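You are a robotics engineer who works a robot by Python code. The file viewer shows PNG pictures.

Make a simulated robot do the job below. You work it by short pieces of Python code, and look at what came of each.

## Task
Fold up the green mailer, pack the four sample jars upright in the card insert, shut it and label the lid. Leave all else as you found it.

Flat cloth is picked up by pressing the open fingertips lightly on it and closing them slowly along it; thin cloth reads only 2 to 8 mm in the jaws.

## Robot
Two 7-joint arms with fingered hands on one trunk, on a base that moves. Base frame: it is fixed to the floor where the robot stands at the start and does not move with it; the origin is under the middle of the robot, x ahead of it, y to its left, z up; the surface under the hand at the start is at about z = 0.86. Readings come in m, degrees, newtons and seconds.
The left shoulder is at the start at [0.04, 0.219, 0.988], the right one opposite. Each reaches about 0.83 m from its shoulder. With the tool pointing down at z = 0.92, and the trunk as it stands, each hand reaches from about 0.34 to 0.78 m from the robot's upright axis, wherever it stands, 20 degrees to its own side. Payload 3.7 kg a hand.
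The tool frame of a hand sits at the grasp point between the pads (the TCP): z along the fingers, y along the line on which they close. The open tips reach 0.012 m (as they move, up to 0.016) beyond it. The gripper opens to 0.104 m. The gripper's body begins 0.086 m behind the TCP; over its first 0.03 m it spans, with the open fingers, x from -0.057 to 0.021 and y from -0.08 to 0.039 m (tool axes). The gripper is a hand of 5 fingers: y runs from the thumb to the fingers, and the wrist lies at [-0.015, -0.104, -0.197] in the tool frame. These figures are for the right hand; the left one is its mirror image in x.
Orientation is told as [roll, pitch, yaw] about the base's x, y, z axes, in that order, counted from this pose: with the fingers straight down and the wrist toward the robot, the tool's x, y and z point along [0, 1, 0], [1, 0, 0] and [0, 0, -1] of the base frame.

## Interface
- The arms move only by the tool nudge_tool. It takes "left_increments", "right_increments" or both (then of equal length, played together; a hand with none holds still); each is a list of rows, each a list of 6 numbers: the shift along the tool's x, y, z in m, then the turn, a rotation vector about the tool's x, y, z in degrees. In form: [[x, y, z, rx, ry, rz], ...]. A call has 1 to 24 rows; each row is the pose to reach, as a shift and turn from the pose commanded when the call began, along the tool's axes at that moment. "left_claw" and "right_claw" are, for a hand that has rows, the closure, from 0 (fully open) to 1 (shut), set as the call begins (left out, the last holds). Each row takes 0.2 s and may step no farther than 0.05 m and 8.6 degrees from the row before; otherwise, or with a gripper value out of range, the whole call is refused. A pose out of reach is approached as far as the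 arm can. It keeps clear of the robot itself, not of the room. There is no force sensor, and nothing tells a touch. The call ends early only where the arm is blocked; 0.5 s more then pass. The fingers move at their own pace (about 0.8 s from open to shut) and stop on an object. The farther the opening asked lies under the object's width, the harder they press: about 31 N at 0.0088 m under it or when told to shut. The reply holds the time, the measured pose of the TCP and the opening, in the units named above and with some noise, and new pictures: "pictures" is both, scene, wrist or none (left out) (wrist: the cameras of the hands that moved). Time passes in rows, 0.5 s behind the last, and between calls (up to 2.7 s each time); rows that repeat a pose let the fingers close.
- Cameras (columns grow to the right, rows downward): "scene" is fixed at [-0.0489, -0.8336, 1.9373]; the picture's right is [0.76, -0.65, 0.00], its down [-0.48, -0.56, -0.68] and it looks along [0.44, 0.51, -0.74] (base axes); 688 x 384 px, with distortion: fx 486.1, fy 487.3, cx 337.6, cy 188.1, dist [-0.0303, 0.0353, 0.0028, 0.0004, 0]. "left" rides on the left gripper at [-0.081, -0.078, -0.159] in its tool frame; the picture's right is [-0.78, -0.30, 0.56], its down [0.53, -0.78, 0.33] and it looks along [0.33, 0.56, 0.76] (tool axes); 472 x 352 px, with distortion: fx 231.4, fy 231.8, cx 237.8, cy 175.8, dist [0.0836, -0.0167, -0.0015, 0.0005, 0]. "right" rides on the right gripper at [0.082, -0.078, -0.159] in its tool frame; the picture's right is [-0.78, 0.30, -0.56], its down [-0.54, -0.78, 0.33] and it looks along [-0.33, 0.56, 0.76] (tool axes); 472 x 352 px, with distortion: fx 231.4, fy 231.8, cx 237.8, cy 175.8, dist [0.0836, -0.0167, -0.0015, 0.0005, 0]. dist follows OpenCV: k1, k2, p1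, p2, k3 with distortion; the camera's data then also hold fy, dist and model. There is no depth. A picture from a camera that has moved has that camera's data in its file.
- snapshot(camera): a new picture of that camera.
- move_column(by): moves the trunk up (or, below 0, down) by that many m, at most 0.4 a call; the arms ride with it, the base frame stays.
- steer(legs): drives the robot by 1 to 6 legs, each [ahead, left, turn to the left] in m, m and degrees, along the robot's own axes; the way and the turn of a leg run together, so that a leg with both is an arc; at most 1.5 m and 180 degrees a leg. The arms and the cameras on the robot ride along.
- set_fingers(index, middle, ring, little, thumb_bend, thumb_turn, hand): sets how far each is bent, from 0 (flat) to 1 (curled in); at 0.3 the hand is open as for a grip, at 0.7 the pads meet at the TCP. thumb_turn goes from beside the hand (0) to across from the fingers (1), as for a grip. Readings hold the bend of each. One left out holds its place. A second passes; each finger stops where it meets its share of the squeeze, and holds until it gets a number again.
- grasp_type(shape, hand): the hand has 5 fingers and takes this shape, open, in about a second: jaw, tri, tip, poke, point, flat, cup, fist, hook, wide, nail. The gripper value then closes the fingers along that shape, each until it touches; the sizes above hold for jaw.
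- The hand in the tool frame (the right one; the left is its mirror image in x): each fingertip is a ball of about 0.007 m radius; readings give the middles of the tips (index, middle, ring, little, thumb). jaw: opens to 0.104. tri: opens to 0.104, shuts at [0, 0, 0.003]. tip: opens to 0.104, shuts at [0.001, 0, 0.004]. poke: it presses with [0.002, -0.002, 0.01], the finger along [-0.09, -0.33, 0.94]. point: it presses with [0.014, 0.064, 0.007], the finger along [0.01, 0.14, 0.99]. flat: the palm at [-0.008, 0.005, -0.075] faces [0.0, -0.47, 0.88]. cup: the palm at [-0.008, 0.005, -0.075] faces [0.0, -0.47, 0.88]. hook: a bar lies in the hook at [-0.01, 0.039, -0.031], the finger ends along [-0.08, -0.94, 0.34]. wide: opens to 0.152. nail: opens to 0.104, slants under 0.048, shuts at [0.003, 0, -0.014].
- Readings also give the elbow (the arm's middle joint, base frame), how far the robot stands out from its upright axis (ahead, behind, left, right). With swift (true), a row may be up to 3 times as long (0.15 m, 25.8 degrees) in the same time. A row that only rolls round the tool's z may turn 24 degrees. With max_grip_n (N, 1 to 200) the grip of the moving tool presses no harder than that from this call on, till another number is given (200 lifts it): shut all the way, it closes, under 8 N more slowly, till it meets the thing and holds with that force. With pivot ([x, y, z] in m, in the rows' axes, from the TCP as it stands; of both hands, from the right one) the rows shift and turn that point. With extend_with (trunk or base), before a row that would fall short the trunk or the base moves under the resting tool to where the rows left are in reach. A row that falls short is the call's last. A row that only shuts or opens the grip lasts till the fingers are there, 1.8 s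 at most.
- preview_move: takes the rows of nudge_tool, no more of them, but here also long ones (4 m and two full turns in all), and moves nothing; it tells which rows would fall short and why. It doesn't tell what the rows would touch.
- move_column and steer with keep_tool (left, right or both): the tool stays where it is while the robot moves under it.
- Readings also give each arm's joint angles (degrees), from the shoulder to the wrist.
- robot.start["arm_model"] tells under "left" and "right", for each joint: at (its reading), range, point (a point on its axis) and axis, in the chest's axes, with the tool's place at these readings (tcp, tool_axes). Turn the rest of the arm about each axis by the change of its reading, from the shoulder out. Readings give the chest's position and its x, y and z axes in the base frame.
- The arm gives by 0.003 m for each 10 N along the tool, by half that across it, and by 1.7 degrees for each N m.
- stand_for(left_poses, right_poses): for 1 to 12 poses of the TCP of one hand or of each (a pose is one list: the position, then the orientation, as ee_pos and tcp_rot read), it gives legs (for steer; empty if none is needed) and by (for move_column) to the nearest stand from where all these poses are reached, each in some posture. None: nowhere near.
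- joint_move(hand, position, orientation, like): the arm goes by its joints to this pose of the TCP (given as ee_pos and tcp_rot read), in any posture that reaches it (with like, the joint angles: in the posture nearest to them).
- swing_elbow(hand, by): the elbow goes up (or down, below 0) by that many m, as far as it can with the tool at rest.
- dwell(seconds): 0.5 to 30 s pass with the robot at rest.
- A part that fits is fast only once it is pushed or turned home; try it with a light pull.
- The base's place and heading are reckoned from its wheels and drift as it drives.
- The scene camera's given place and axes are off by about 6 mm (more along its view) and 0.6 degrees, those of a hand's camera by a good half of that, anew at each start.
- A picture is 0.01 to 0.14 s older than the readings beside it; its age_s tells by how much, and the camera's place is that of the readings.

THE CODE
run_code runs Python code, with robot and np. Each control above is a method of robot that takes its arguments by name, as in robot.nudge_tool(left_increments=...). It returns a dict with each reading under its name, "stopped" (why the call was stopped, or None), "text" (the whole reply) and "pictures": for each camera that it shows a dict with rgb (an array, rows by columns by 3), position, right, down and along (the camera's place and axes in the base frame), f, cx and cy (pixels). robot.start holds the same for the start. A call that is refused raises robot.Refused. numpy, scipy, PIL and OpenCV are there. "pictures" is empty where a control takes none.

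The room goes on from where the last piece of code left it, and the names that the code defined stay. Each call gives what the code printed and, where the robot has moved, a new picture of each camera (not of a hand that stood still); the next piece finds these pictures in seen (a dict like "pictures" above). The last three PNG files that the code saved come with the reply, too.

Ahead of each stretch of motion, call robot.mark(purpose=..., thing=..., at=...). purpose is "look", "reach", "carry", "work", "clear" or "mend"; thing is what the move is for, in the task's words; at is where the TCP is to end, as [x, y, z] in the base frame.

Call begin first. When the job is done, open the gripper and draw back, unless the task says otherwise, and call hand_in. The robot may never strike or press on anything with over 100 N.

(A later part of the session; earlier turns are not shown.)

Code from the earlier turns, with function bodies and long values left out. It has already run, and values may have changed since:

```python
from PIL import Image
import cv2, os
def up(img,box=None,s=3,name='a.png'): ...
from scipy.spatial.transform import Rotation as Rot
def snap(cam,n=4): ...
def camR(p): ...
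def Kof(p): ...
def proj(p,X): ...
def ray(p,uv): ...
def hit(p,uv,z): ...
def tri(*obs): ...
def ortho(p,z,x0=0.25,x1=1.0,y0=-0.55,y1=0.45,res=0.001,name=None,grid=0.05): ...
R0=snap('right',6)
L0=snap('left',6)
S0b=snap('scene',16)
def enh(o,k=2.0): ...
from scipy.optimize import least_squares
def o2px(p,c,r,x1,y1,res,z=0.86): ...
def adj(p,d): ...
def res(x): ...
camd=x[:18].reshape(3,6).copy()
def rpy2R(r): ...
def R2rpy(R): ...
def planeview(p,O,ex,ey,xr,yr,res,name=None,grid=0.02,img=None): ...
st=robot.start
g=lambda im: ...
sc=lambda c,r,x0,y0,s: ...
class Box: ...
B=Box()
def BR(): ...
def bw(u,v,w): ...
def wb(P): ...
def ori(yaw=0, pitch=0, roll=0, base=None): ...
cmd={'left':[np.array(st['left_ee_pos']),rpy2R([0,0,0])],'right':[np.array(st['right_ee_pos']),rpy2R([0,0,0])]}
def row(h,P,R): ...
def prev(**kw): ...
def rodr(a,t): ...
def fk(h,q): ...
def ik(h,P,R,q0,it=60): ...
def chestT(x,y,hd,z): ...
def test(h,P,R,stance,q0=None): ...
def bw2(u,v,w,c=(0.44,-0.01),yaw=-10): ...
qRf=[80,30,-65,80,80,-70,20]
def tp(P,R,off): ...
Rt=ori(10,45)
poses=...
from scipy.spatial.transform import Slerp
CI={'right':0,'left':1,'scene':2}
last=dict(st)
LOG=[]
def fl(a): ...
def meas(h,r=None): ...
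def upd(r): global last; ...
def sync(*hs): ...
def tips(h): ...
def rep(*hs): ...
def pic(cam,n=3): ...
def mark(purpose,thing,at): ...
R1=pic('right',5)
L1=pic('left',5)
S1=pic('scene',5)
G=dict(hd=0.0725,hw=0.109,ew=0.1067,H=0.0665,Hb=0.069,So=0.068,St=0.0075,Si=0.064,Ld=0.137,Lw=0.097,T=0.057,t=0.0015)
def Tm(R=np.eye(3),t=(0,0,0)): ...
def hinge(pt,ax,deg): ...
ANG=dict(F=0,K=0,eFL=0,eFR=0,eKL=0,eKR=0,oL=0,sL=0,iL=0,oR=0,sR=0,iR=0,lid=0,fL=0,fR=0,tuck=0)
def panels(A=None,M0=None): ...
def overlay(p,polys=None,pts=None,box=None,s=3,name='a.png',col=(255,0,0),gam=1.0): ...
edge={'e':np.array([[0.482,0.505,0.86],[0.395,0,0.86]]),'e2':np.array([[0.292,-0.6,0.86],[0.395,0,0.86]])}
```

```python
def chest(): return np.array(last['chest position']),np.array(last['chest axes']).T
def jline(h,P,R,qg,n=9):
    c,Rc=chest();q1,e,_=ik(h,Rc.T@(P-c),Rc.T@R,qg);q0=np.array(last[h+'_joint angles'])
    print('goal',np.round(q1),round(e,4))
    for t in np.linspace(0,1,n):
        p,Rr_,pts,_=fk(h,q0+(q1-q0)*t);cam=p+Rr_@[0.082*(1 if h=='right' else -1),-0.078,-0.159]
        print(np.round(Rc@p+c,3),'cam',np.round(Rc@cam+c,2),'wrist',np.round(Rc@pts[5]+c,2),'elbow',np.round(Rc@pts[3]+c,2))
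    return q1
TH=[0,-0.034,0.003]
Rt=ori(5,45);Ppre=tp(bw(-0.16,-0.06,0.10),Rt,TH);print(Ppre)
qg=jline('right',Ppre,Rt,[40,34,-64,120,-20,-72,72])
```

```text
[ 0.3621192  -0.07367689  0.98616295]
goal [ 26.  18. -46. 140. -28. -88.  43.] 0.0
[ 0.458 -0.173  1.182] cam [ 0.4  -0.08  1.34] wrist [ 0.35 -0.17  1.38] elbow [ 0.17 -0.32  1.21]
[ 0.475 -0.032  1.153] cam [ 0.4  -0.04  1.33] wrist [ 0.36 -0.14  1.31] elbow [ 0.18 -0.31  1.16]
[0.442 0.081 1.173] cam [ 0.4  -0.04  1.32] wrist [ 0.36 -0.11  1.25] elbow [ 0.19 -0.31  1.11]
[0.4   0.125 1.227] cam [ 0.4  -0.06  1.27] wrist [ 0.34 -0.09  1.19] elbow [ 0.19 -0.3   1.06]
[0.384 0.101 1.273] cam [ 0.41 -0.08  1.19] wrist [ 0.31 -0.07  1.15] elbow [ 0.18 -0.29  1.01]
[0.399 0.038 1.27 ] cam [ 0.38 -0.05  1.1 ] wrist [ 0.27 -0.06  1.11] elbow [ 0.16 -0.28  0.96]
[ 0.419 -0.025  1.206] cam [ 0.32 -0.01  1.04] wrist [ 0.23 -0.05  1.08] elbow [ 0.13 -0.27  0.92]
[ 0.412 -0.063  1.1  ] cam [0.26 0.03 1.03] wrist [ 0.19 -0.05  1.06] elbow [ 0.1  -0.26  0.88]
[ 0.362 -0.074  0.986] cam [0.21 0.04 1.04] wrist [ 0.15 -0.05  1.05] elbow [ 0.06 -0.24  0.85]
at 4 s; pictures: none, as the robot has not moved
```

```python
Rt=ori(5,32);Ppre=tp(bw(-0.15,-0.06,0.10),Rt,TH)
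c,Rc=chest();qg,e,_=ik('right',Rc.T@(Ppre-c),Rc.T@Rt,[45,34,-64,120,0,-72,65]);print(np.round(qg),e)
def jmove(h,P,R,like=None):
    kw={} if like is None else dict(like=fl(like))
    upd(robot.joint_move(hand=h,position=fl(P),orientation=fl(R2rpy(R)),**kw));cmd[h]=[np.array(P,float),R.copy()];rep(h)
mark('reach','front wall of the mailer',Ppre)
jmove('right',Ppre,Rt,qg)
print(last['text'])
def plan(h,wps,start=None):
    # wps: (P,R,step) ; returns dense list of poses
    P0,R0_=start or cmd[h];out=[]
    for w in wps:
        P,R=np.asarray(w[0],float),w[1];s=w[2] if len(w)>2 else 0.035
        a=np.degrees(Rot.from_matrix(R0_.T@R).magnitude())
        n=s if isinstance(s,int) else max(1,int(np.ceil(max(np.linalg.norm(P-P0)/s,a/7.5)-1e-6)))
        sl=Slerp([0,1],Rot.from_matrix([R0_,R]))
        for i in range(1,n+1): out.append((P0+(P-P0)*i/n,sl(i/n).as_matrix()))
        P0,R0_=P,R
    return out
def stretch(L,n,start):
    if len(L)==n: return L
    Ps=np.array([start[0]]+[p for p,_ in L]);sl=Slerp(np.arange(len(Ps)),Rot.from_matrix([start[1]]+[r for _,r in L]))
    ts=np.linspace(0,len(L),n+1)[1:]
    return [(np.array([np.interp(t,np.arange(len(Ps)),Ps[:,k]) for k in range(3)]),sl(min(t,len(L))).as_matrix()) for t in ts]
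def go(left=None,right=None,lclaw=None,rclaw=None,check=True,dry=False,**kw):
    D={h:plan(h,w) for h,w in (('left',left),('right',right)) if w is not None}
    n=max(len(v) for v in D.values())
    D={h:stretch(v,n,cmd[h]) for h,v in D.items()}
    if check or dry:
        k=int(np.ceil(n/24));sub={h:[v[i] for i in sorted(set(list(range(k-1,n,k))+[n-1]))][-24:] for h,v in D.items()}
        t=prev(**sub)
        if dry: print(n,'rows',t);return D
        if not t.startswith('every row'): print(t);raise RuntimeError('preview failed')
    nc=int(np.ceil(n/24));bd=np.linspace(0,n,nc+1).round().astype(int)
    for j in range(nc):
        a={h+'_increments':[fl(row(h,P,R)) for P,R in v[bd[j]:bd[j+1]]] for h,v in D.items()}
        if j==0:
            if lclaw is not None: a['left_claw']=float(lclaw)
            if rclaw is not None: a['right_claw']=float(rclaw)
        r=upd(robot.nudge_tool(**a,**kw))
        if r.get('stopped'):
            print(r['text']);sync(*D);rep(*D);raise RuntimeError('stopped')
        for h,v in D.items(): cmd[h]=[v[bd[j+1]-1][0].copy(),v[bd[j+1]-1][1].copy()]
    rep(*D)
```

```text
[  53.   29.  -58.  135.    0. -102.   63.] 1.6075899604506873e-16
right tcp [ 0.3765 -0.0763  0.9798] box [-0.1236 -0.0568  0.1198] err mm [-0.7  0.8 -0.8] deg [-0.   0.1  0.1] gap 0.1037 bend [0.3, 0.3, 0.3, 0.3, 0.3, 0.97] q [  67   35  -73  135    8 -101   78]
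clock: 9.9
left_ee_pos: [0.3823, 0.2916, 1.2081]
left_tcp_rot: [0.0, 0.2, -10.0]
left_finger_gap: 0.1036
left_shape: jaw
left_bend: [0.3, 0.3, 0.3, 0.3, 0.3, 0.97]
left_fingertips: [[-0.006, 0.0586, 0.0039], [0.0102, 0.0582, 0.0038], [0.0279, 0.0603, -0.0002], [0.043, 0.0574, -0.0194], [-0.0001, -0.0593, 0.0011]]
left_joint angles: [106.7, 54.3, -50.0, 105.4, 84.2, -115.2, 45.7]
left_elbow: [0.2271, 0.5117, 1.1895]
right_ee_pos: [0.3765, -0.0763, 0.9798]
right_tcp_rot: [0.0, -31.9, -10.2]
right_finger_gap: 0.1037
right_shape: jaw
right_bend: [0.3, 0.3, 0.3, 0.3, 0.3, 0.97]
right_fingertips: [[0.0066, 0.0576, 0.0022], [-0.011, 0.0589, 0.0038], [-0.028, 0.0588, 0.0007], [-0.0432, 0.0575, -0.0189], [0.0008, -0.0583, 0.0019]]
right_joint angles: [67.0, 35.1, -72.9, 135.3, 7.9, -101.0, 77.5]
right_elbow: [0.1424, -0.3381, 1.0186]
trunk travel left (down, up): [-0.355, 0.116]
robot x, y, heading: [-0.0767, 0.0903, -9.9]
stands out: [0.538, 0.37, 0.547, 0.454]
chest position: [-0.0754, 0.0904, 1.1178]
chest axes: [[0.9847, -0.174, -0.0016], [0.174, 0.9847, -0.0008], [0.0017, 0.0005, 1.0]]
at 10 s; pictures: scene, right
```

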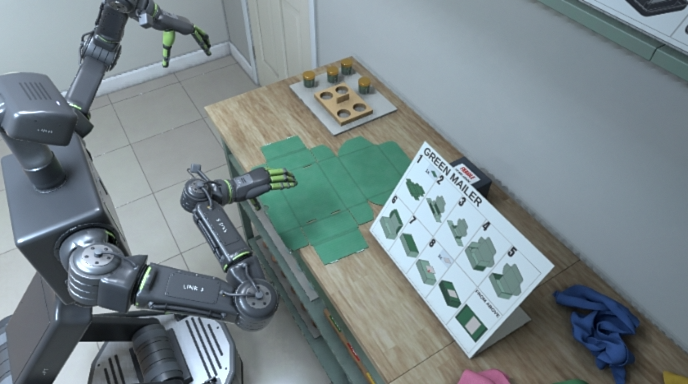

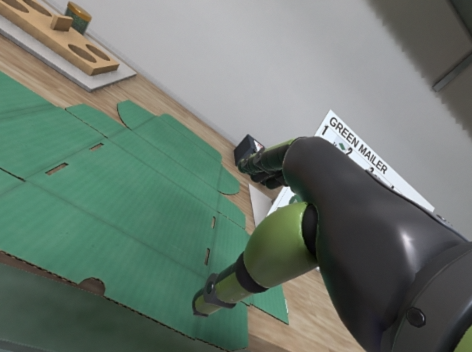

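```python
R2=pic('right',5);S2=pic('scene',8)
overlay(R2,{**panels(),**edge},box=(0,50,320,352),s=4,name='a.png',gam=0.8)
up(R2['rgb'],(0,130,320,352),4,'b.png')
```

```text
at 10 s; pictures: a.png, b.png
```

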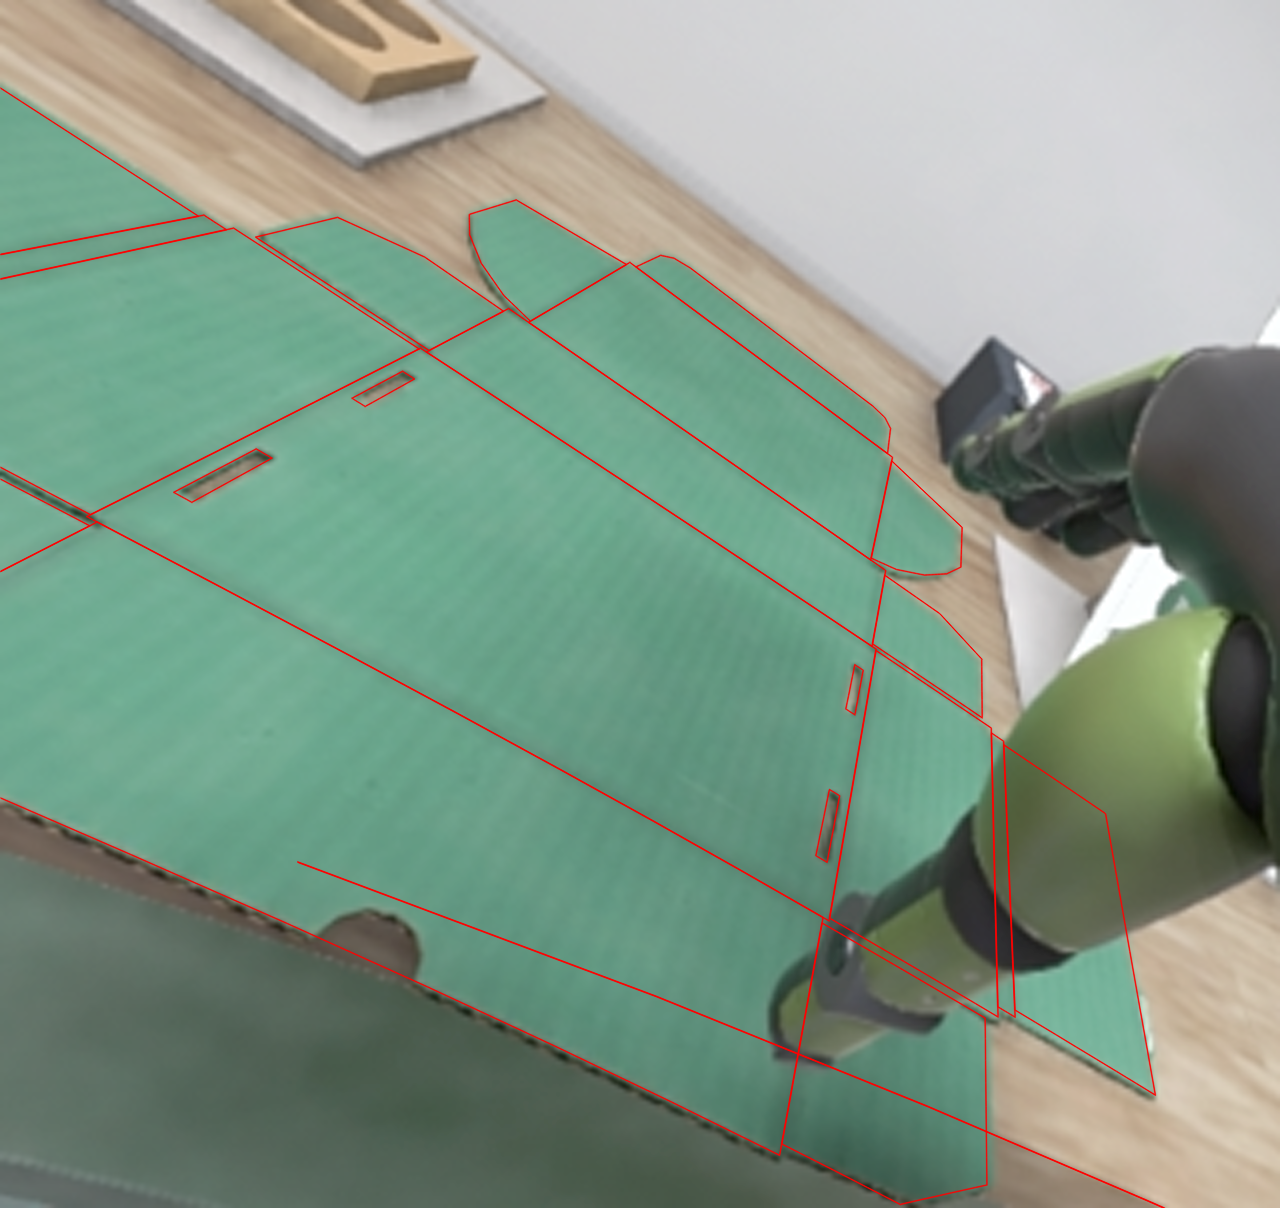

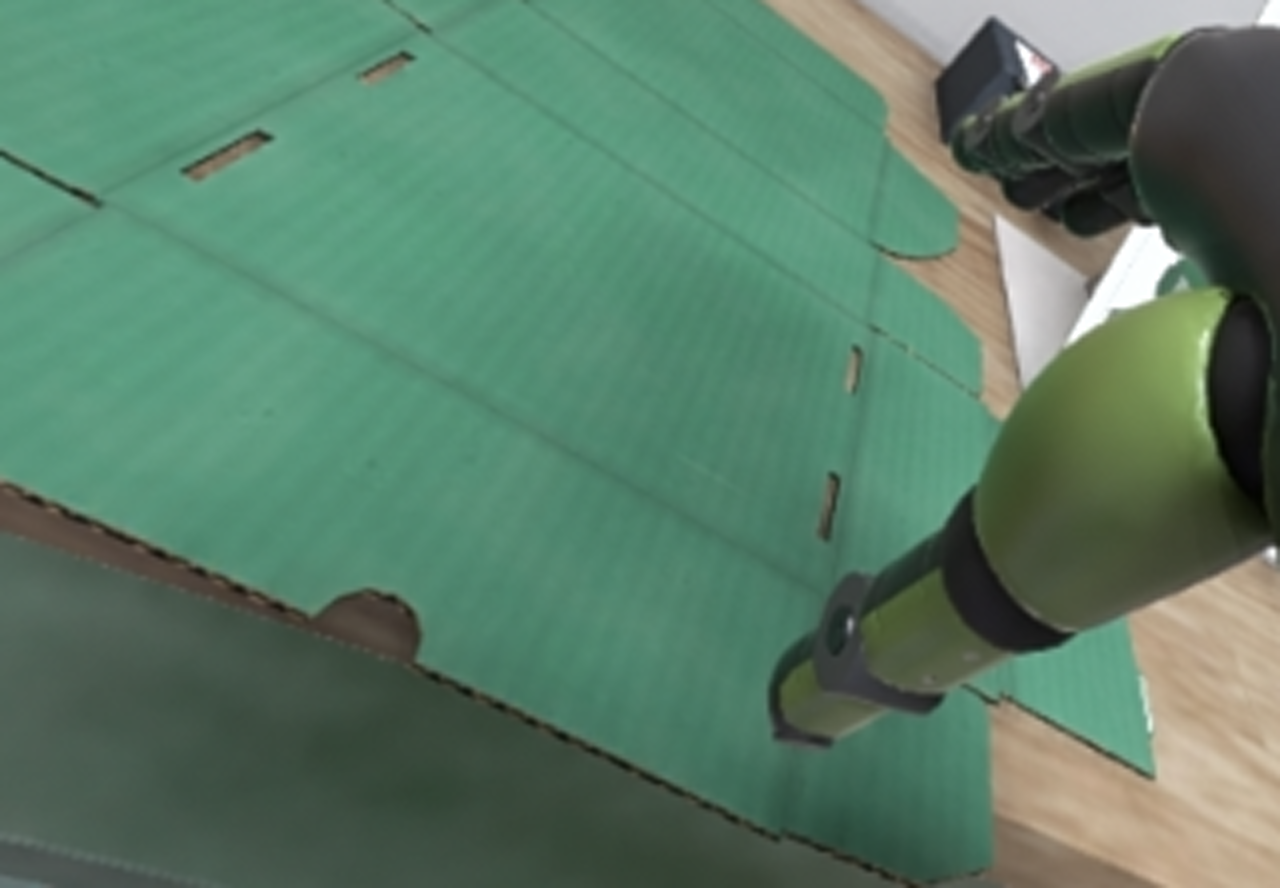

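```python
RLh=ori(-70,5);R45=ori(5,45)
Lw=[(bw(0.0,0.09,0.12),ori(-62,5),0.045),(bw(0.01,0.06,0.03),RLh,0.03),(bw(0.01,0.06,0.0100),RLh,0.007)]
Rw=[(tp(bw(-0.162,-0.06,0.03),R45,TH),R45,0.012),(tp(bw(-0.156,-0.06,-0.028),R45,TH),R45,0.012),(tp(bw(-0.135,-0.06,-0.030),R45,TH),R45,0.007)]
mark('reach','base and front wall of the mailer',Rw[-1][0])
go(left=Lw,right=Rw,lclaw=1,rclaw=0.5)
print(np.round([wb(t) for t in tips('right')],4));print(np.round([wb(t) for t in tips('left')],4));print(last['right_fingertips'],last['left_fingertips'])
```

```text
left tcp [5.385e-01 8.000e-04 8.775e-01] box [0.0124 0.0602 0.0175] err mm [2.4 0.2 7.5] deg [ 0.  -0.3  0.1] gap 0.0 bend [0.69, 0.71, 0.71, 0.71, 0.7, 1.0] q [ 74  13 -63  49  93 -67 -49]
right tcp [ 0.385  -0.0808  0.8563] box [-0.1142 -0.0589 -0.0037] err mm [-1.1 -0.8  0.1] deg [-0.   0.3  0.3] gap 0.0515 bend [0.5, 0.5, 0.5, 0.5, 0.5, 1.0] q [ 53  37 -93 124 -31 -88  94]
[[-0.0889 -0.0502  0.0174]
 [-0.0867 -0.0683  0.0171]
 [-0.0874 -0.0838  0.0203]
 [-0.0937 -0.0998  0.0301]
 [-0.1366 -0.0619 -0.0297]]
[[0.0082 0.0547 0.013 ]
 [0.0234 0.0608 0.0138]
 [0.0386 0.0672 0.0175]
 [0.054  0.0705 0.0302]
 [0.0084 0.07   0.0125]]
[[0.0064, 0.0333, 0.0033], [-0.0118, 0.0335, 0.0039], [-0.0272, 0.0342, 0.0001], [-0.0426, 0.0356, -0.0123], [-0.0009, -0.0343, 0.0026]] [[-0.0059, 0.0033, 0.0048], [0.0105, 0.0028, 0.004], [0.027, 0.0024, 0.0004], [0.0427, 0.0057, -0.012], [-0.0004, -0.011, 0.004]]
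at 14 s; pictures: scene, right, left
```

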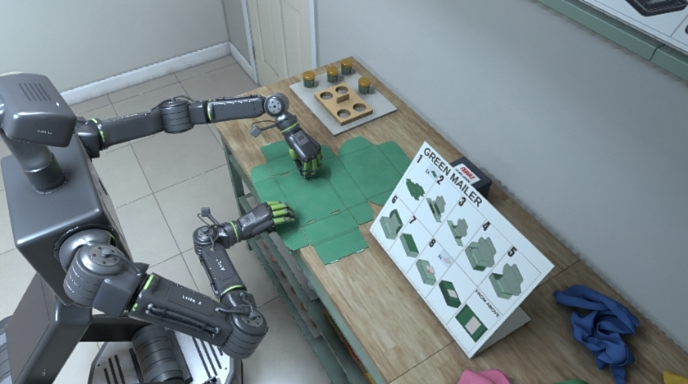

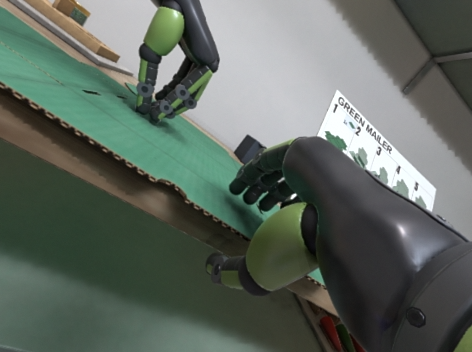

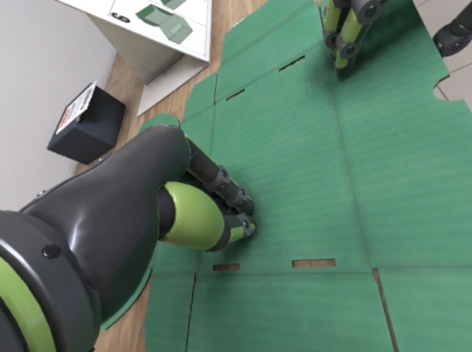

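```python
R3=pic('right',4);L3=pic('left',4)
overlay(R3,{**panels(),**edge},pts=list(tips('left'))+list(tips('right')),box=(0,0,340,320),s=4,name='a.png',gam=0.7)
overlay(L3,{**panels(),**edge},pts=list(tips('left'))+list(tips('right')),box=(140,0,472,352),s=3,name='b.png',gam=0.7)
print(wb(R3['position']),wb(L3['position']))
```

```text
[-0.28412586  0.00727439  0.05790972] [-0.09744011  0.1224353   0.16391646]
at 14 s; pictures: a.png, b.png
```

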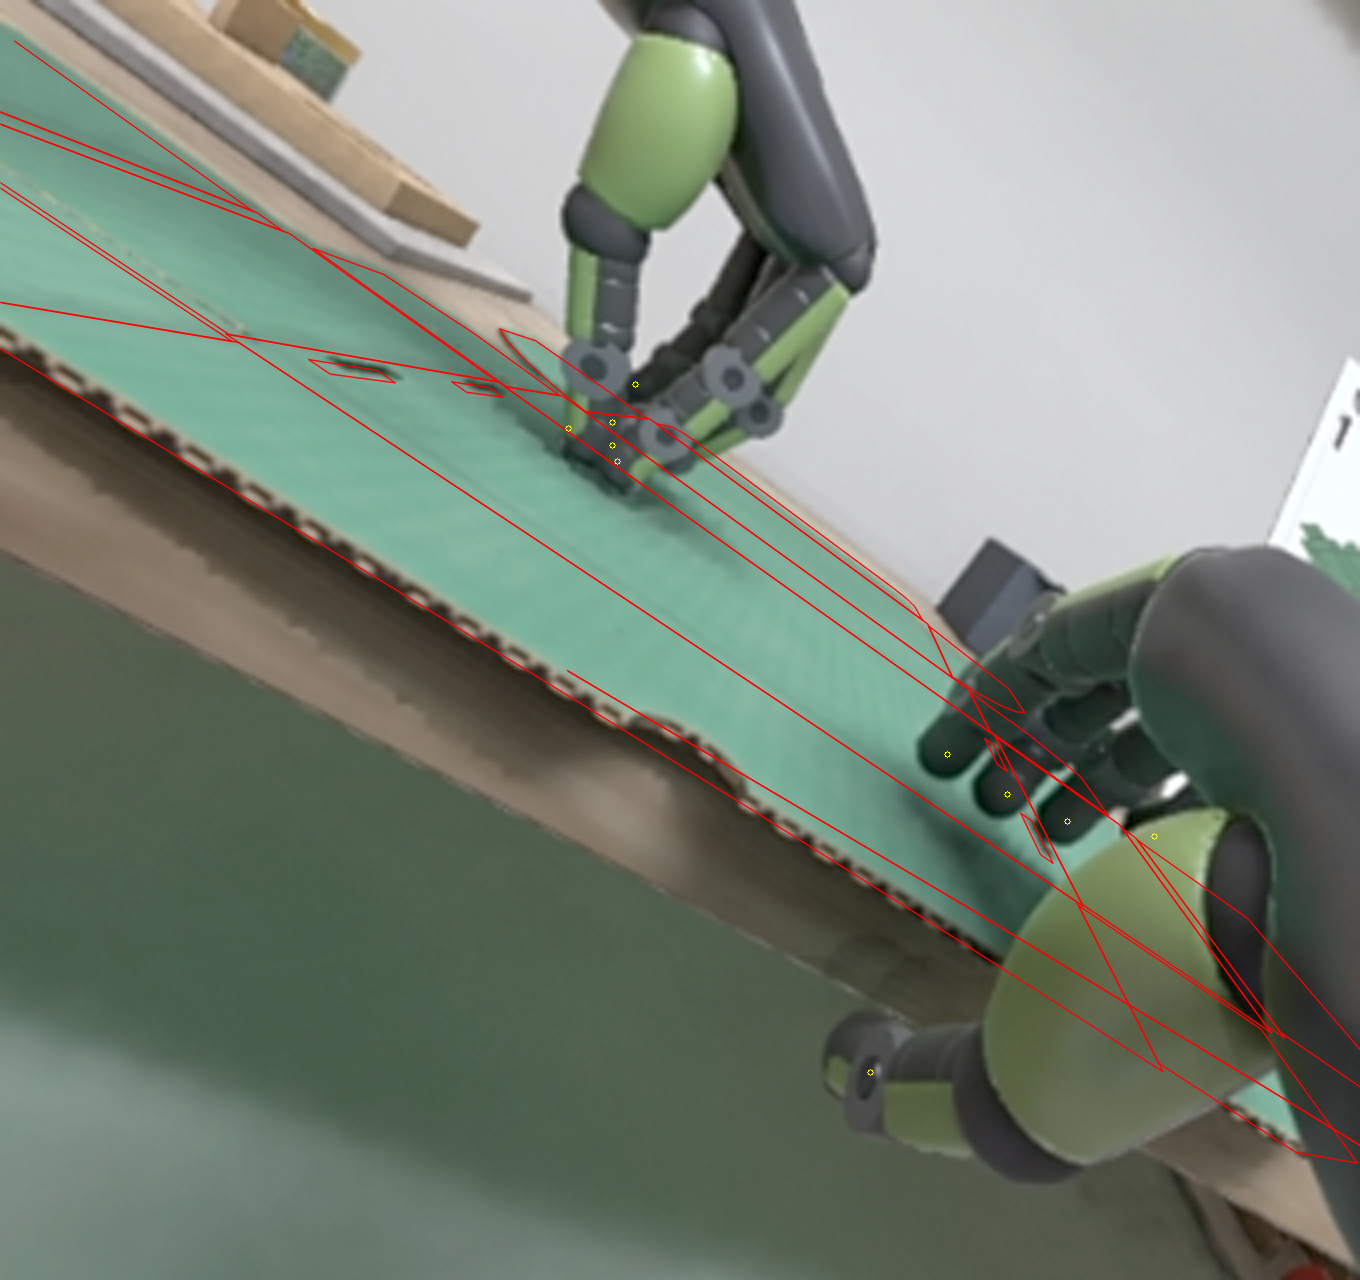

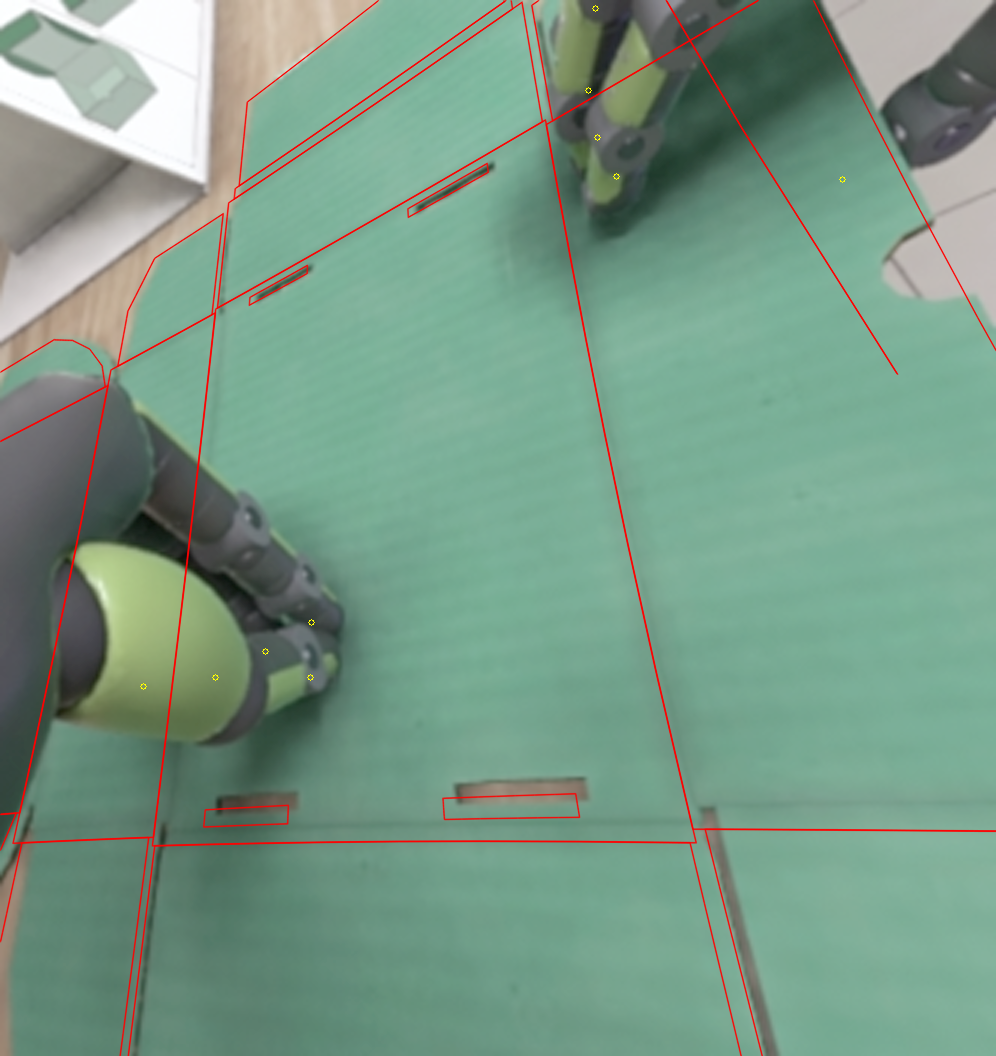

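```python
from scipy.ndimage import map_coordinates
def green(p):
    im=p['rgb'].astype(float);return (im[...,1]-im[...,0])/(im.sum(-1)/3+15)
def samp(I,uv): return map_coordinates(I,[uv[...,1],uv[...,0]],order=1,mode='nearest')
gp=dict(hd=0.0725,hw=0.109,ew=0.1067,uF=0.139,uL=0.1415,uT=0.2785,uE=0.3355,lw=0.097,ve=0.1715,vi=0.2485,ui=0.0655,vf=0.156,s0=0.1,s1=0.1045,sa=0.0225,sb=0.0525,vt=0.092,v1=0.177)
def edges(g):
    E=[]  # (p0,p1,outward normal,kind)
    for s in (1,-1):
        E+=[((-g['uF'],s*0.02),(-g['uF'],s*0.1),(-1,0),'g'),((g['uE'],0),(g['uE'],s*0.07),(1,0),'g'),((0.205,s*g['vf']),(0.247,s*g['vf']),(0,s),'g'),
            ((-0.08,s*g['ve']),(-0.117,s*g['ve']),(0,s),'g'),((0.08,s*g['ve']),(0.117,s*g['ve']),(0,s),'g'),((-0.018,s*g['vi']),(0.018,s*g['vi']),(0,s),'g'),
            ((g['ui'],s*0.192),(g['ui'],s*0.243),(1,0),'g'),((-g['ui'],s*0.192),(-g['ui'],s*0.243),(-1,0),'g'),
            ((g['hd'],0),(g['hd'],s*0.095),(1,0),'c'),((-g['hd'],0),(-g['hd'],s*0.095),(1,0),'c'),((g['uL'],0),(g['uL'],s*0.09),(1,0),'c'),((g['uT'],0),(g['uT'],s*0.085),(1,0),'c'),
            ((0.15,s*g['lw']),(0.265,s*g['lw']),(0,1),'c'),((-0.018,s*g['hw']),(0.018,s*g['hw']),(0,1),'c'),((0.08,s*g['ew']),(0.13,s*g['ew']),(0,1),'c'),((-0.08,s*g['ew']),(-0.13,s*g['ew']),(0,1),'c')]
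        for d in (1,-1):
            E+=[((d*0.027,s*g['s0']),(d*0.048,s*g['s0']),(0,s),'g'),((d*0.027,s*g['s1']),(d*0.048,s*g['s1']),(0,-s),'g')]
            m=s*(g['s0']+g['s1'])/2
            E+=[((d*g['sa'],m-0.0004),(d*g['sa'],m+0.0004),(d,0),'g'),((d*g['sb'],m-0.0004),(d*g['sb'],m+0.0004),(-d,0),'g')]
    P=[];N=[];K=[]
    for j,(a,b,n,k) in enumerate(E):
        m=2 if (j%24>=16 and (j%24-16)%4>=2) else 6
        for t in np.linspace(0,1,m): P.append(np.array(a)*(1-t)+np.array(b)*t);N.append(n);K.append(k)
    return np.array(P),np.array(N,float),np.array(K)
PICS=list(LOG);gk=list(gp)
def unpack(x):
    cd=x[:18].reshape(3,6);od=x[18:21];bp=x[21:25];g=dict(zip(gk,x[25:25+len(gk)]));nz=x[25+len(gk):].reshape(-1,6);return cd,od,bp,g,nz
def world(P,bp,od,p):
    c,s_=np.cos(bp[3]),np.sin(bp[3]);W=np.c_[bp[0]+c*P[:,0]-s_*P[:,1],bp[1]+s_*P[:,0]+c*P[:,1],np.full(len(P),bp[2])]
    if p['clock']==0 or p['cam']=='scene':
        W=W+np.c_[od[0]-od[2]*W[:,1],od[1]+od[2]*W[:,0],0*W[:,0]]
    return W
x=np.r_[camd.ravel(),0,0,0,0.5107,-0.054,0.864,np.radians(-15.26),[gp[k] for k in gk],np.zeros(6*len(PICS))]
GI=[green(p) for p in PICS];YI=[p['rgb'].astype(float).mean(-1) for p in PICS]
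for it,rad in enumerate((7,5,3,2)):
    cd,od,bp,g,nz=unpack(x);P,N,K=edges(g);M=[]
    for i,p in enumerate(PICS):
        q=adj(p,cd[CI[p['cam']]]+nz[i]);uv=proj(q,world(P,bp,od,p));T=np.c_[-N[:,1],N[:,0]]
        tv=proj(q,world(P+0.001*T,bp,od,p))-uv;nv0=proj(q,world(P+0.001*N,bp,od,p))-uv
        nv=np.c_[-tv[:,1],tv[:,0]];nv/=np.linalg.norm(nv,axis=1)[:,None];sg=(nv*nv0).sum(1);nv*=np.sign(sg)[:,None]
        hh,ww=GI[i].shape;idx=[];tg=[];nn=[]
        for j in range(len(P)):
            if not(np.isfinite(uv[j]).all() and np.isfinite(nv[j]).all() and 4<uv[j,0]<ww-4 and 4<uv[j,1]<hh-4): continue
            slot=abs(P[j,0])<0.056 and 0.09<abs(P[j,1])<0.107
            if slot and abs(sg[j])<0.6: continue
            rr=min(rad,max(1.5,abs(sg[j])*(4 if it else 6)))
            ts=np.arange(-rr,rr+0.01,0.1);tt=tv[j]/np.linalg.norm(tv[j])
            L=uv[j]+ts[:,None]*nv[j];offs=(-1,0,1) if slot else (-3,-2,-1,0,1,2,3)
            f=lambda I,d:np.mean([samp(I,L+d*nv[j]+o*tt) for o in offs],0)
            if K[j]=='g':
                sc_=f(GI[i],-0.8)-f(GI[i],0.8);k=np.argmax(sc_)
                ok=sc_[k]>0.07 and f(GI[i],-2.5)[k]>0.25
            else:
                d=max(1.5,1.5*abs(sg[j]));sc_=(f(YI[i],-d)+f(YI[i],d))/2-f(YI[i],0);k=np.argmax(sc_)
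                ok=sc_[k]>1.8 and f(GI[i],-3)[k]>0.28 and f(GI[i],3)[k]>0.28
            if ok and 0<k<len(ts)-1: idx.append(j);tg.append(L[k]);nn.append(nv[j])
        M.append((np.array(idx),np.array(tg),np.array(nn)))
    def res(x):
        cd,od,bp,g,nz=unpack(x);P,N,K=edges(g);r=[]
        for i,p in enumerate(PICS):
            idx,tg,nn=M[i];uv=proj(adj(p,cd[CI[p['cam']]]+nz[i]),world(P[idx],bp,od,p));e=((uv-tg)*nn).sum(1)/0.6
            r.append(np.sign(e)*np.sqrt(2*np.log1p(e*e/2)))
            r.append(nz[i]/(np.r_[[0.0005]*3,[0.0015]*3] if p['cam']!='scene' else 1e-5))
        r.append((cd/np.array([[0.0025]*3+[0.005]*3]*2+[[0.005]*3+[0.008]*3])).ravel());r.append(od/[0.002,0.002,0.003]);r.append([(g[k]-gp[k])/0.003 for k in gk])
        return np.concatenate(r)
    s=least_squares(res,x,x_scale=0.001,max_nfev=12);x=s.x;print(it,s.cost,[len(m[0]) for m in M])
cd,od,bp,g,nz=unpack(x)
print(np.round(cd*[1000,1000,1000,57.3,57.3,57.3],2));print(od,bp,np.degrees(bp[3]));print({k:round(v,4) for k,v in g.items()});print(np.round(nz*[1000,1000,1000,57.3,57.3,57.3],2))
```

```text
0 137.74942223193887 [122, 90, 124, 170, 105, 141, 164, 164, 58, 69]
1 124.06472875222978 [121, 93, 124, 170, 115, 142, 184, 163, 73, 105]
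2 124.66759048718352 [122, 93, 125, 170, 114, 142, 184, 164, 74, 106]
3 120.97159906881404 [122, 93, 125, 170, 114, 142, 184, 163, 74, 104]
[[-2.83 -0.63  0.73 -0.26 -0.61  0.17]
 [ 0.94  4.41 -4.71  0.4  -0.01  0.01]
 [-0.85  4.05  7.94  0.41  0.13  0.05]]
[ 3.23466332e-05 -4.24897138e-04  6.86834689e-04] [ 0.5086319  -0.05310562  0.86002859 -0.26116033] -14.963384833050323
{'hd': np.float64(0.0713), 'hw': np.float64(0.1077), 'ew': np.float64(0.1046), 'uF': np.float64(0.1385), 'uL': np.float64(0.1393), 'uT': np.float64(0.2781), 'uE': np.float64(0.3394), 'lw': np.float64(0.0965), 've': np.float64(0.1715), 'vi': np.float64(0.2481), 'ui': np.float64(0.0668), 'vf': np.float64(0.155), 's0': np.float64(0.0991), 's1': np.float64(0.1036), 'sa': np.float64(0.0231), 'sb': np.float64(0.052), 'vt': np.float64(0.092), 'v1': np.float64(0.177)}
[[-0.29 -0.3   0.34  0.    0.03 -0.06]
 [ 0.39  0.18 -0.17  0.03 -0.09 -0.05]
 [ 0.   -0.    0.   -0.   -0.    0.  ]
 [ 0.16  0.25 -0.63  0.06  0.02  0.01]
 [-0.19  0.02  0.   -0.01  0.05  0.01]
 [-0.   -0.    0.   -0.    0.   -0.  ]
 [ 0.06 -0.39  0.26  0.01 -0.03  0.05]
 [ 0.    0.    0.    0.   -0.    0.  ]
 [-0.05  0.41  0.05 -0.09 -0.07  0.02]
 [-0.16 -0.02 -0.02  0.01  0.04  0.04]]
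at 14 s; pictures: none, as the robot has not moved
```

```python
res0=res
s=least_squares(lambda x:np.r_[res0(x),(x[23]-0.8615)/0.0007],x,x_scale=0.001,max_nfev=15);x=s.x;print(s.cost)
cd,od,bp,g,nz=unpack(x)
print(np.round(cd*[1000,1000,1000,57.3,57.3,57.3],2));print(od,bp,np.degrees(bp[3]));print({k:round(float(v),4) for k,v in g.items()})
camd=cd.copy()
G.update(hd=0.0715,hw=0.1077,ew=0.1046,H=0.0668,Hb=0.068,Ld=0.1385,Lw=0.0965,T=0.060,t=0.0,So=0.0685,St=0.0075,Si=0.0643)
B.c=np.array(bp[:3]);B.yaw=np.degrees(bp[3])
R3=adj(LOG[-2],camd[0]);L3=adj(LOG[-1],camd[1])
overlay(R3,{**panels()},pts=list(tips('left'))+list(tips('right')),box=(0,0,340,320),s=4,name='a.png',gam=0.7)
overlay(L3,{**panels()},pts=list(tips('left'))+list(tips('right')),box=(140,0,472,352),s=3,name='b.png',gam=0.7)
ortho(adj(LOG[3],camd[0]),B.c[2],0.3,0.66,-0.34,0.1,res=0.0004,name='c.png',grid=0.02)
```

```text
121.60723133610657
[[-2.06 -1.27  0.27 -0.25 -0.58  0.18]
 [ 0.45  4.   -5.41  0.41 -0.01  0.02]
 [-0.26  3.61  7.96  0.39  0.15  0.06]]
[ 0.00030206 -0.00046466  0.00066227] [ 0.50857205 -0.05305209  0.86107685 -0.26086562] -14.946499204703516
{'hd': 0.0712, 'hw': 0.1077, 'ew': 0.1046, 'uF': 0.1385, 'uL': 0.1392, 'uT': 0.278, 'uE': 0.3392, 'lw': 0.0965, 've': 0.1714, 'vi': 0.2481, 'ui': 0.0667, 'vf': 0.1549, 's0': 0.0991, 's1': 0.1036, 'sa': 0.0231, 'sb': 0.052, 'vt': 0.092, 'v1': 0.177}
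at 14 s; pictures: a.png, b.png, c.png
```

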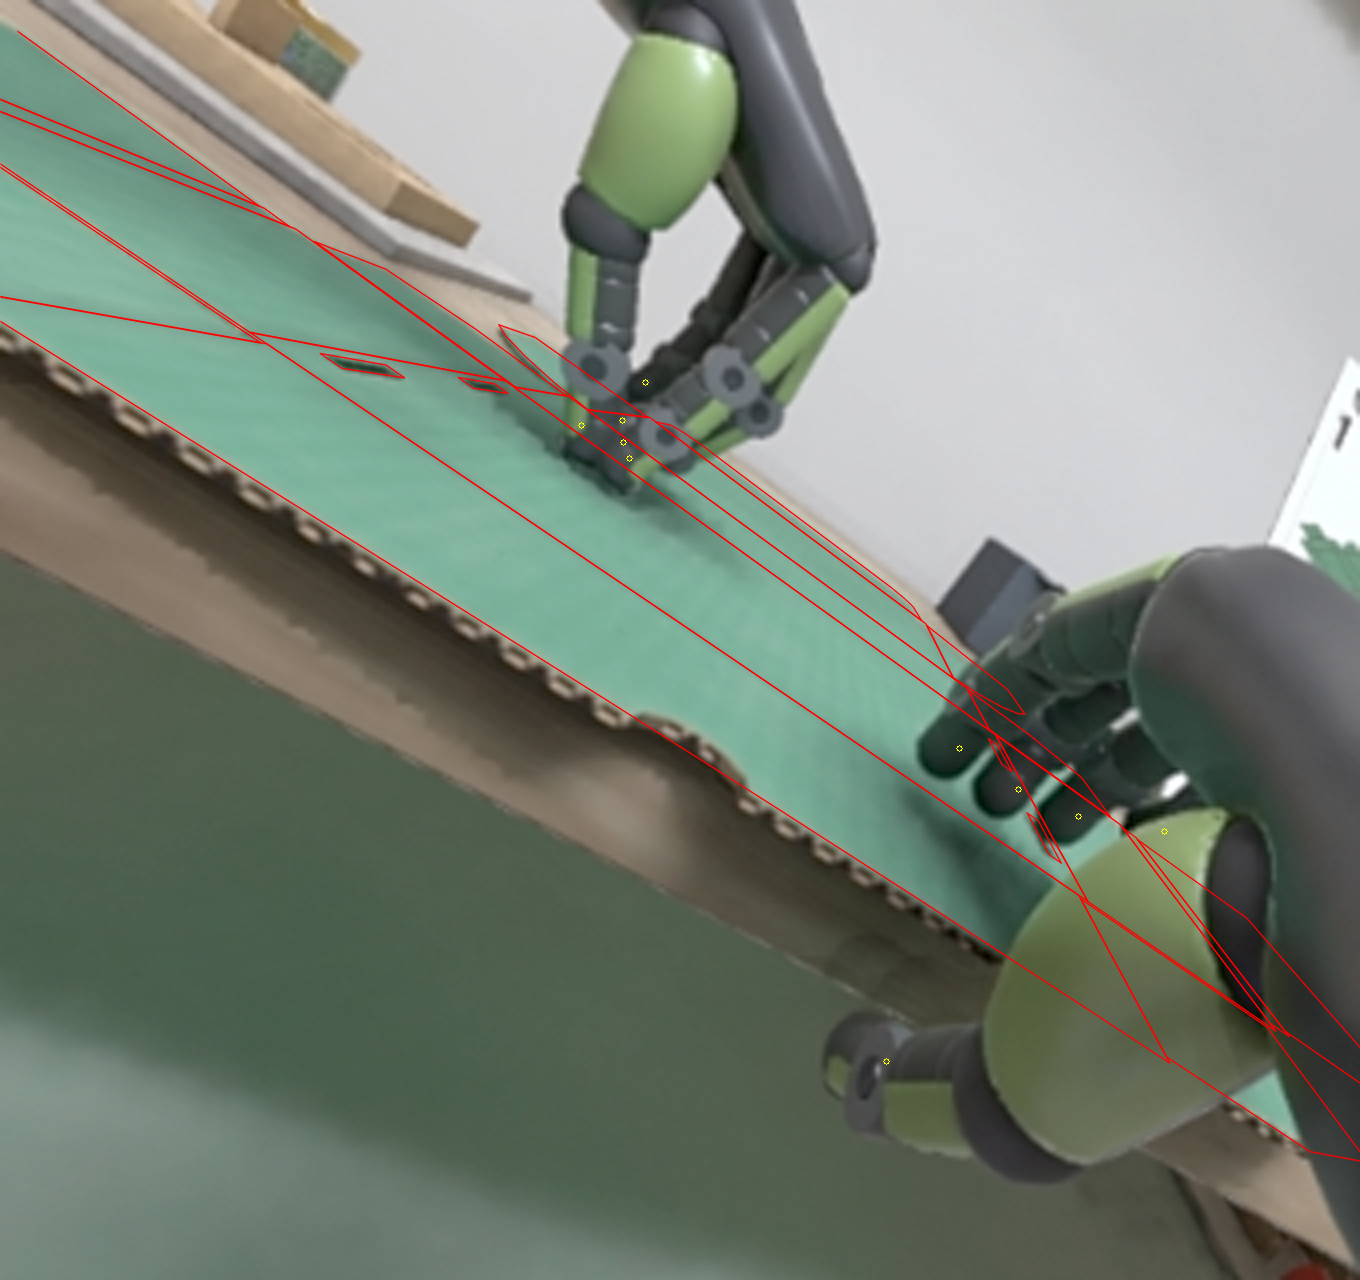

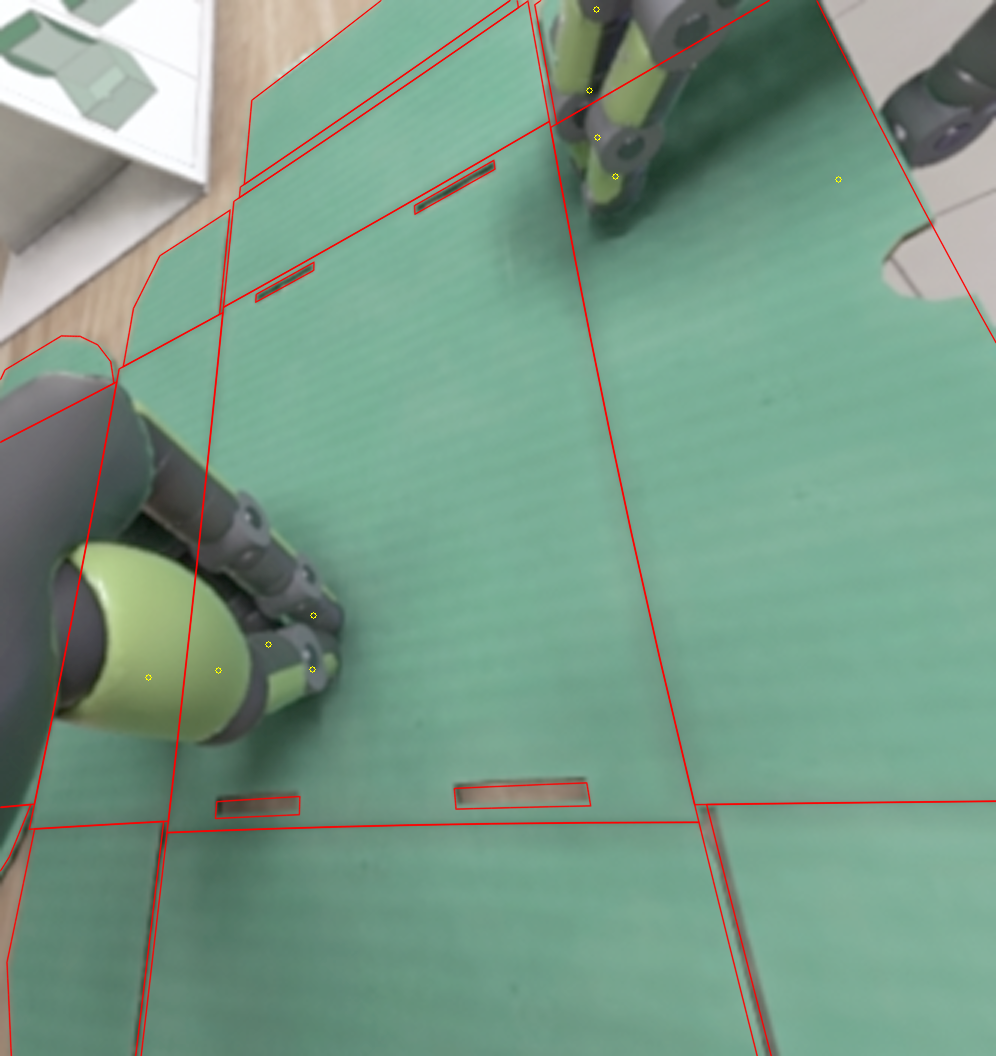

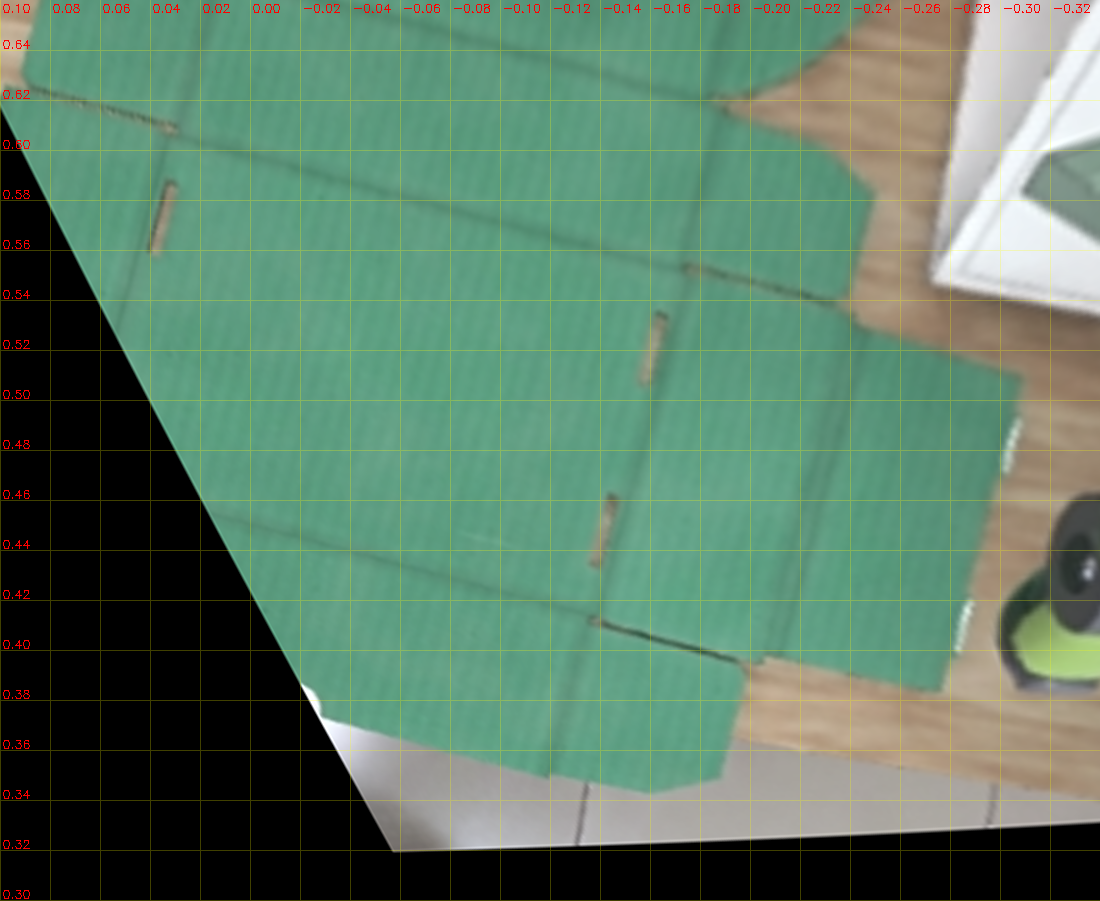

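```python
def th(u,v,w,p,y=0,s=0.012):
    R=ori(y,p);return (tp(bw(u,v,w),R,TH),R,s)
Rw=[th(-0.127,-0.06,-0.02,45,5,0.008),th(-0.126,-0.06,0.0,43,5,0.008),th(-0.123,-0.058,0.016,40,4,0.008),th(-0.112,-0.052,0.026,32,3,0.008),th(-0.101,-0.046,0.038,20,2,0.009),th(-0.086,-0.04,0.046,8,0,0.009),th(-0.0695,-0.037,0.048,-3,0,0.008),(bw(-0.073,-0.037,0.044),ori(0,0),0.015)]
Lw=[(cmd['left'][0]+[0,0,0.0025],cmd['left'][1],1),(cmd['left'][0]+[0,0,0.0025],cmd['left'][1],15)]
mark('work','front wall of the mailer',Rw[-1][0])
go(left=Lw,right=Rw)
def look(A,cams=('right','left','scene'),tip=True,M0=None,boxes={},s={},gam=0.8,extra={}):
    global PP
    PP={}
    for c,n in zip(cams,('a.png','b.png','c.png')):
        PP[c]=pic(c,3 if c!='scene' else 6)
    show(A,tip,M0,boxes,s,gam,extra)
def show(A,tip=True,M0=None,boxes={},s={},gam=0.8,extra={}):
    for c,n in zip(PP,('a.png','b.png','c.png')):
        bx=boxes.get(c,(190,60,430,290) if c=='scene' else None)
        overlay(PP[c],{**(panels(A,M0) if A is not None else {}),**extra},pts=(list(tips('left'))+list(tips('right'))) if tip else None,box=bx,s=s.get(c,4 if c=='scene' else 3),name=n,gam=gam)
look(dict(F=90))
```

```text
left tcp [ 0.5366 -0.0015  0.8742] box [0.0138 0.057  0.0131] err mm [ 1.2 -2.5  1.7] deg [-0.2 -0.2 -0. ] gap 0.0 bend [0.72, 0.72, 0.71, 0.71, 0.75, 1.0] q [ 74  13 -63  50  93 -66 -48]
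right tcp [ 0.4282 -0.0706  0.9058] box [-0.0731 -0.0377  0.0447] err mm [-0.1 -0.7  0.7] deg [0.2 0.2 0. ] gap 0.0515 bend [0.5, 0.5, 0.5, 0.5, 0.52, 1.0] q [ 71  26 -69 105  40 -96  71]
at 20 s; pictures: scene, right, left, a.png, b.png, c.png
```

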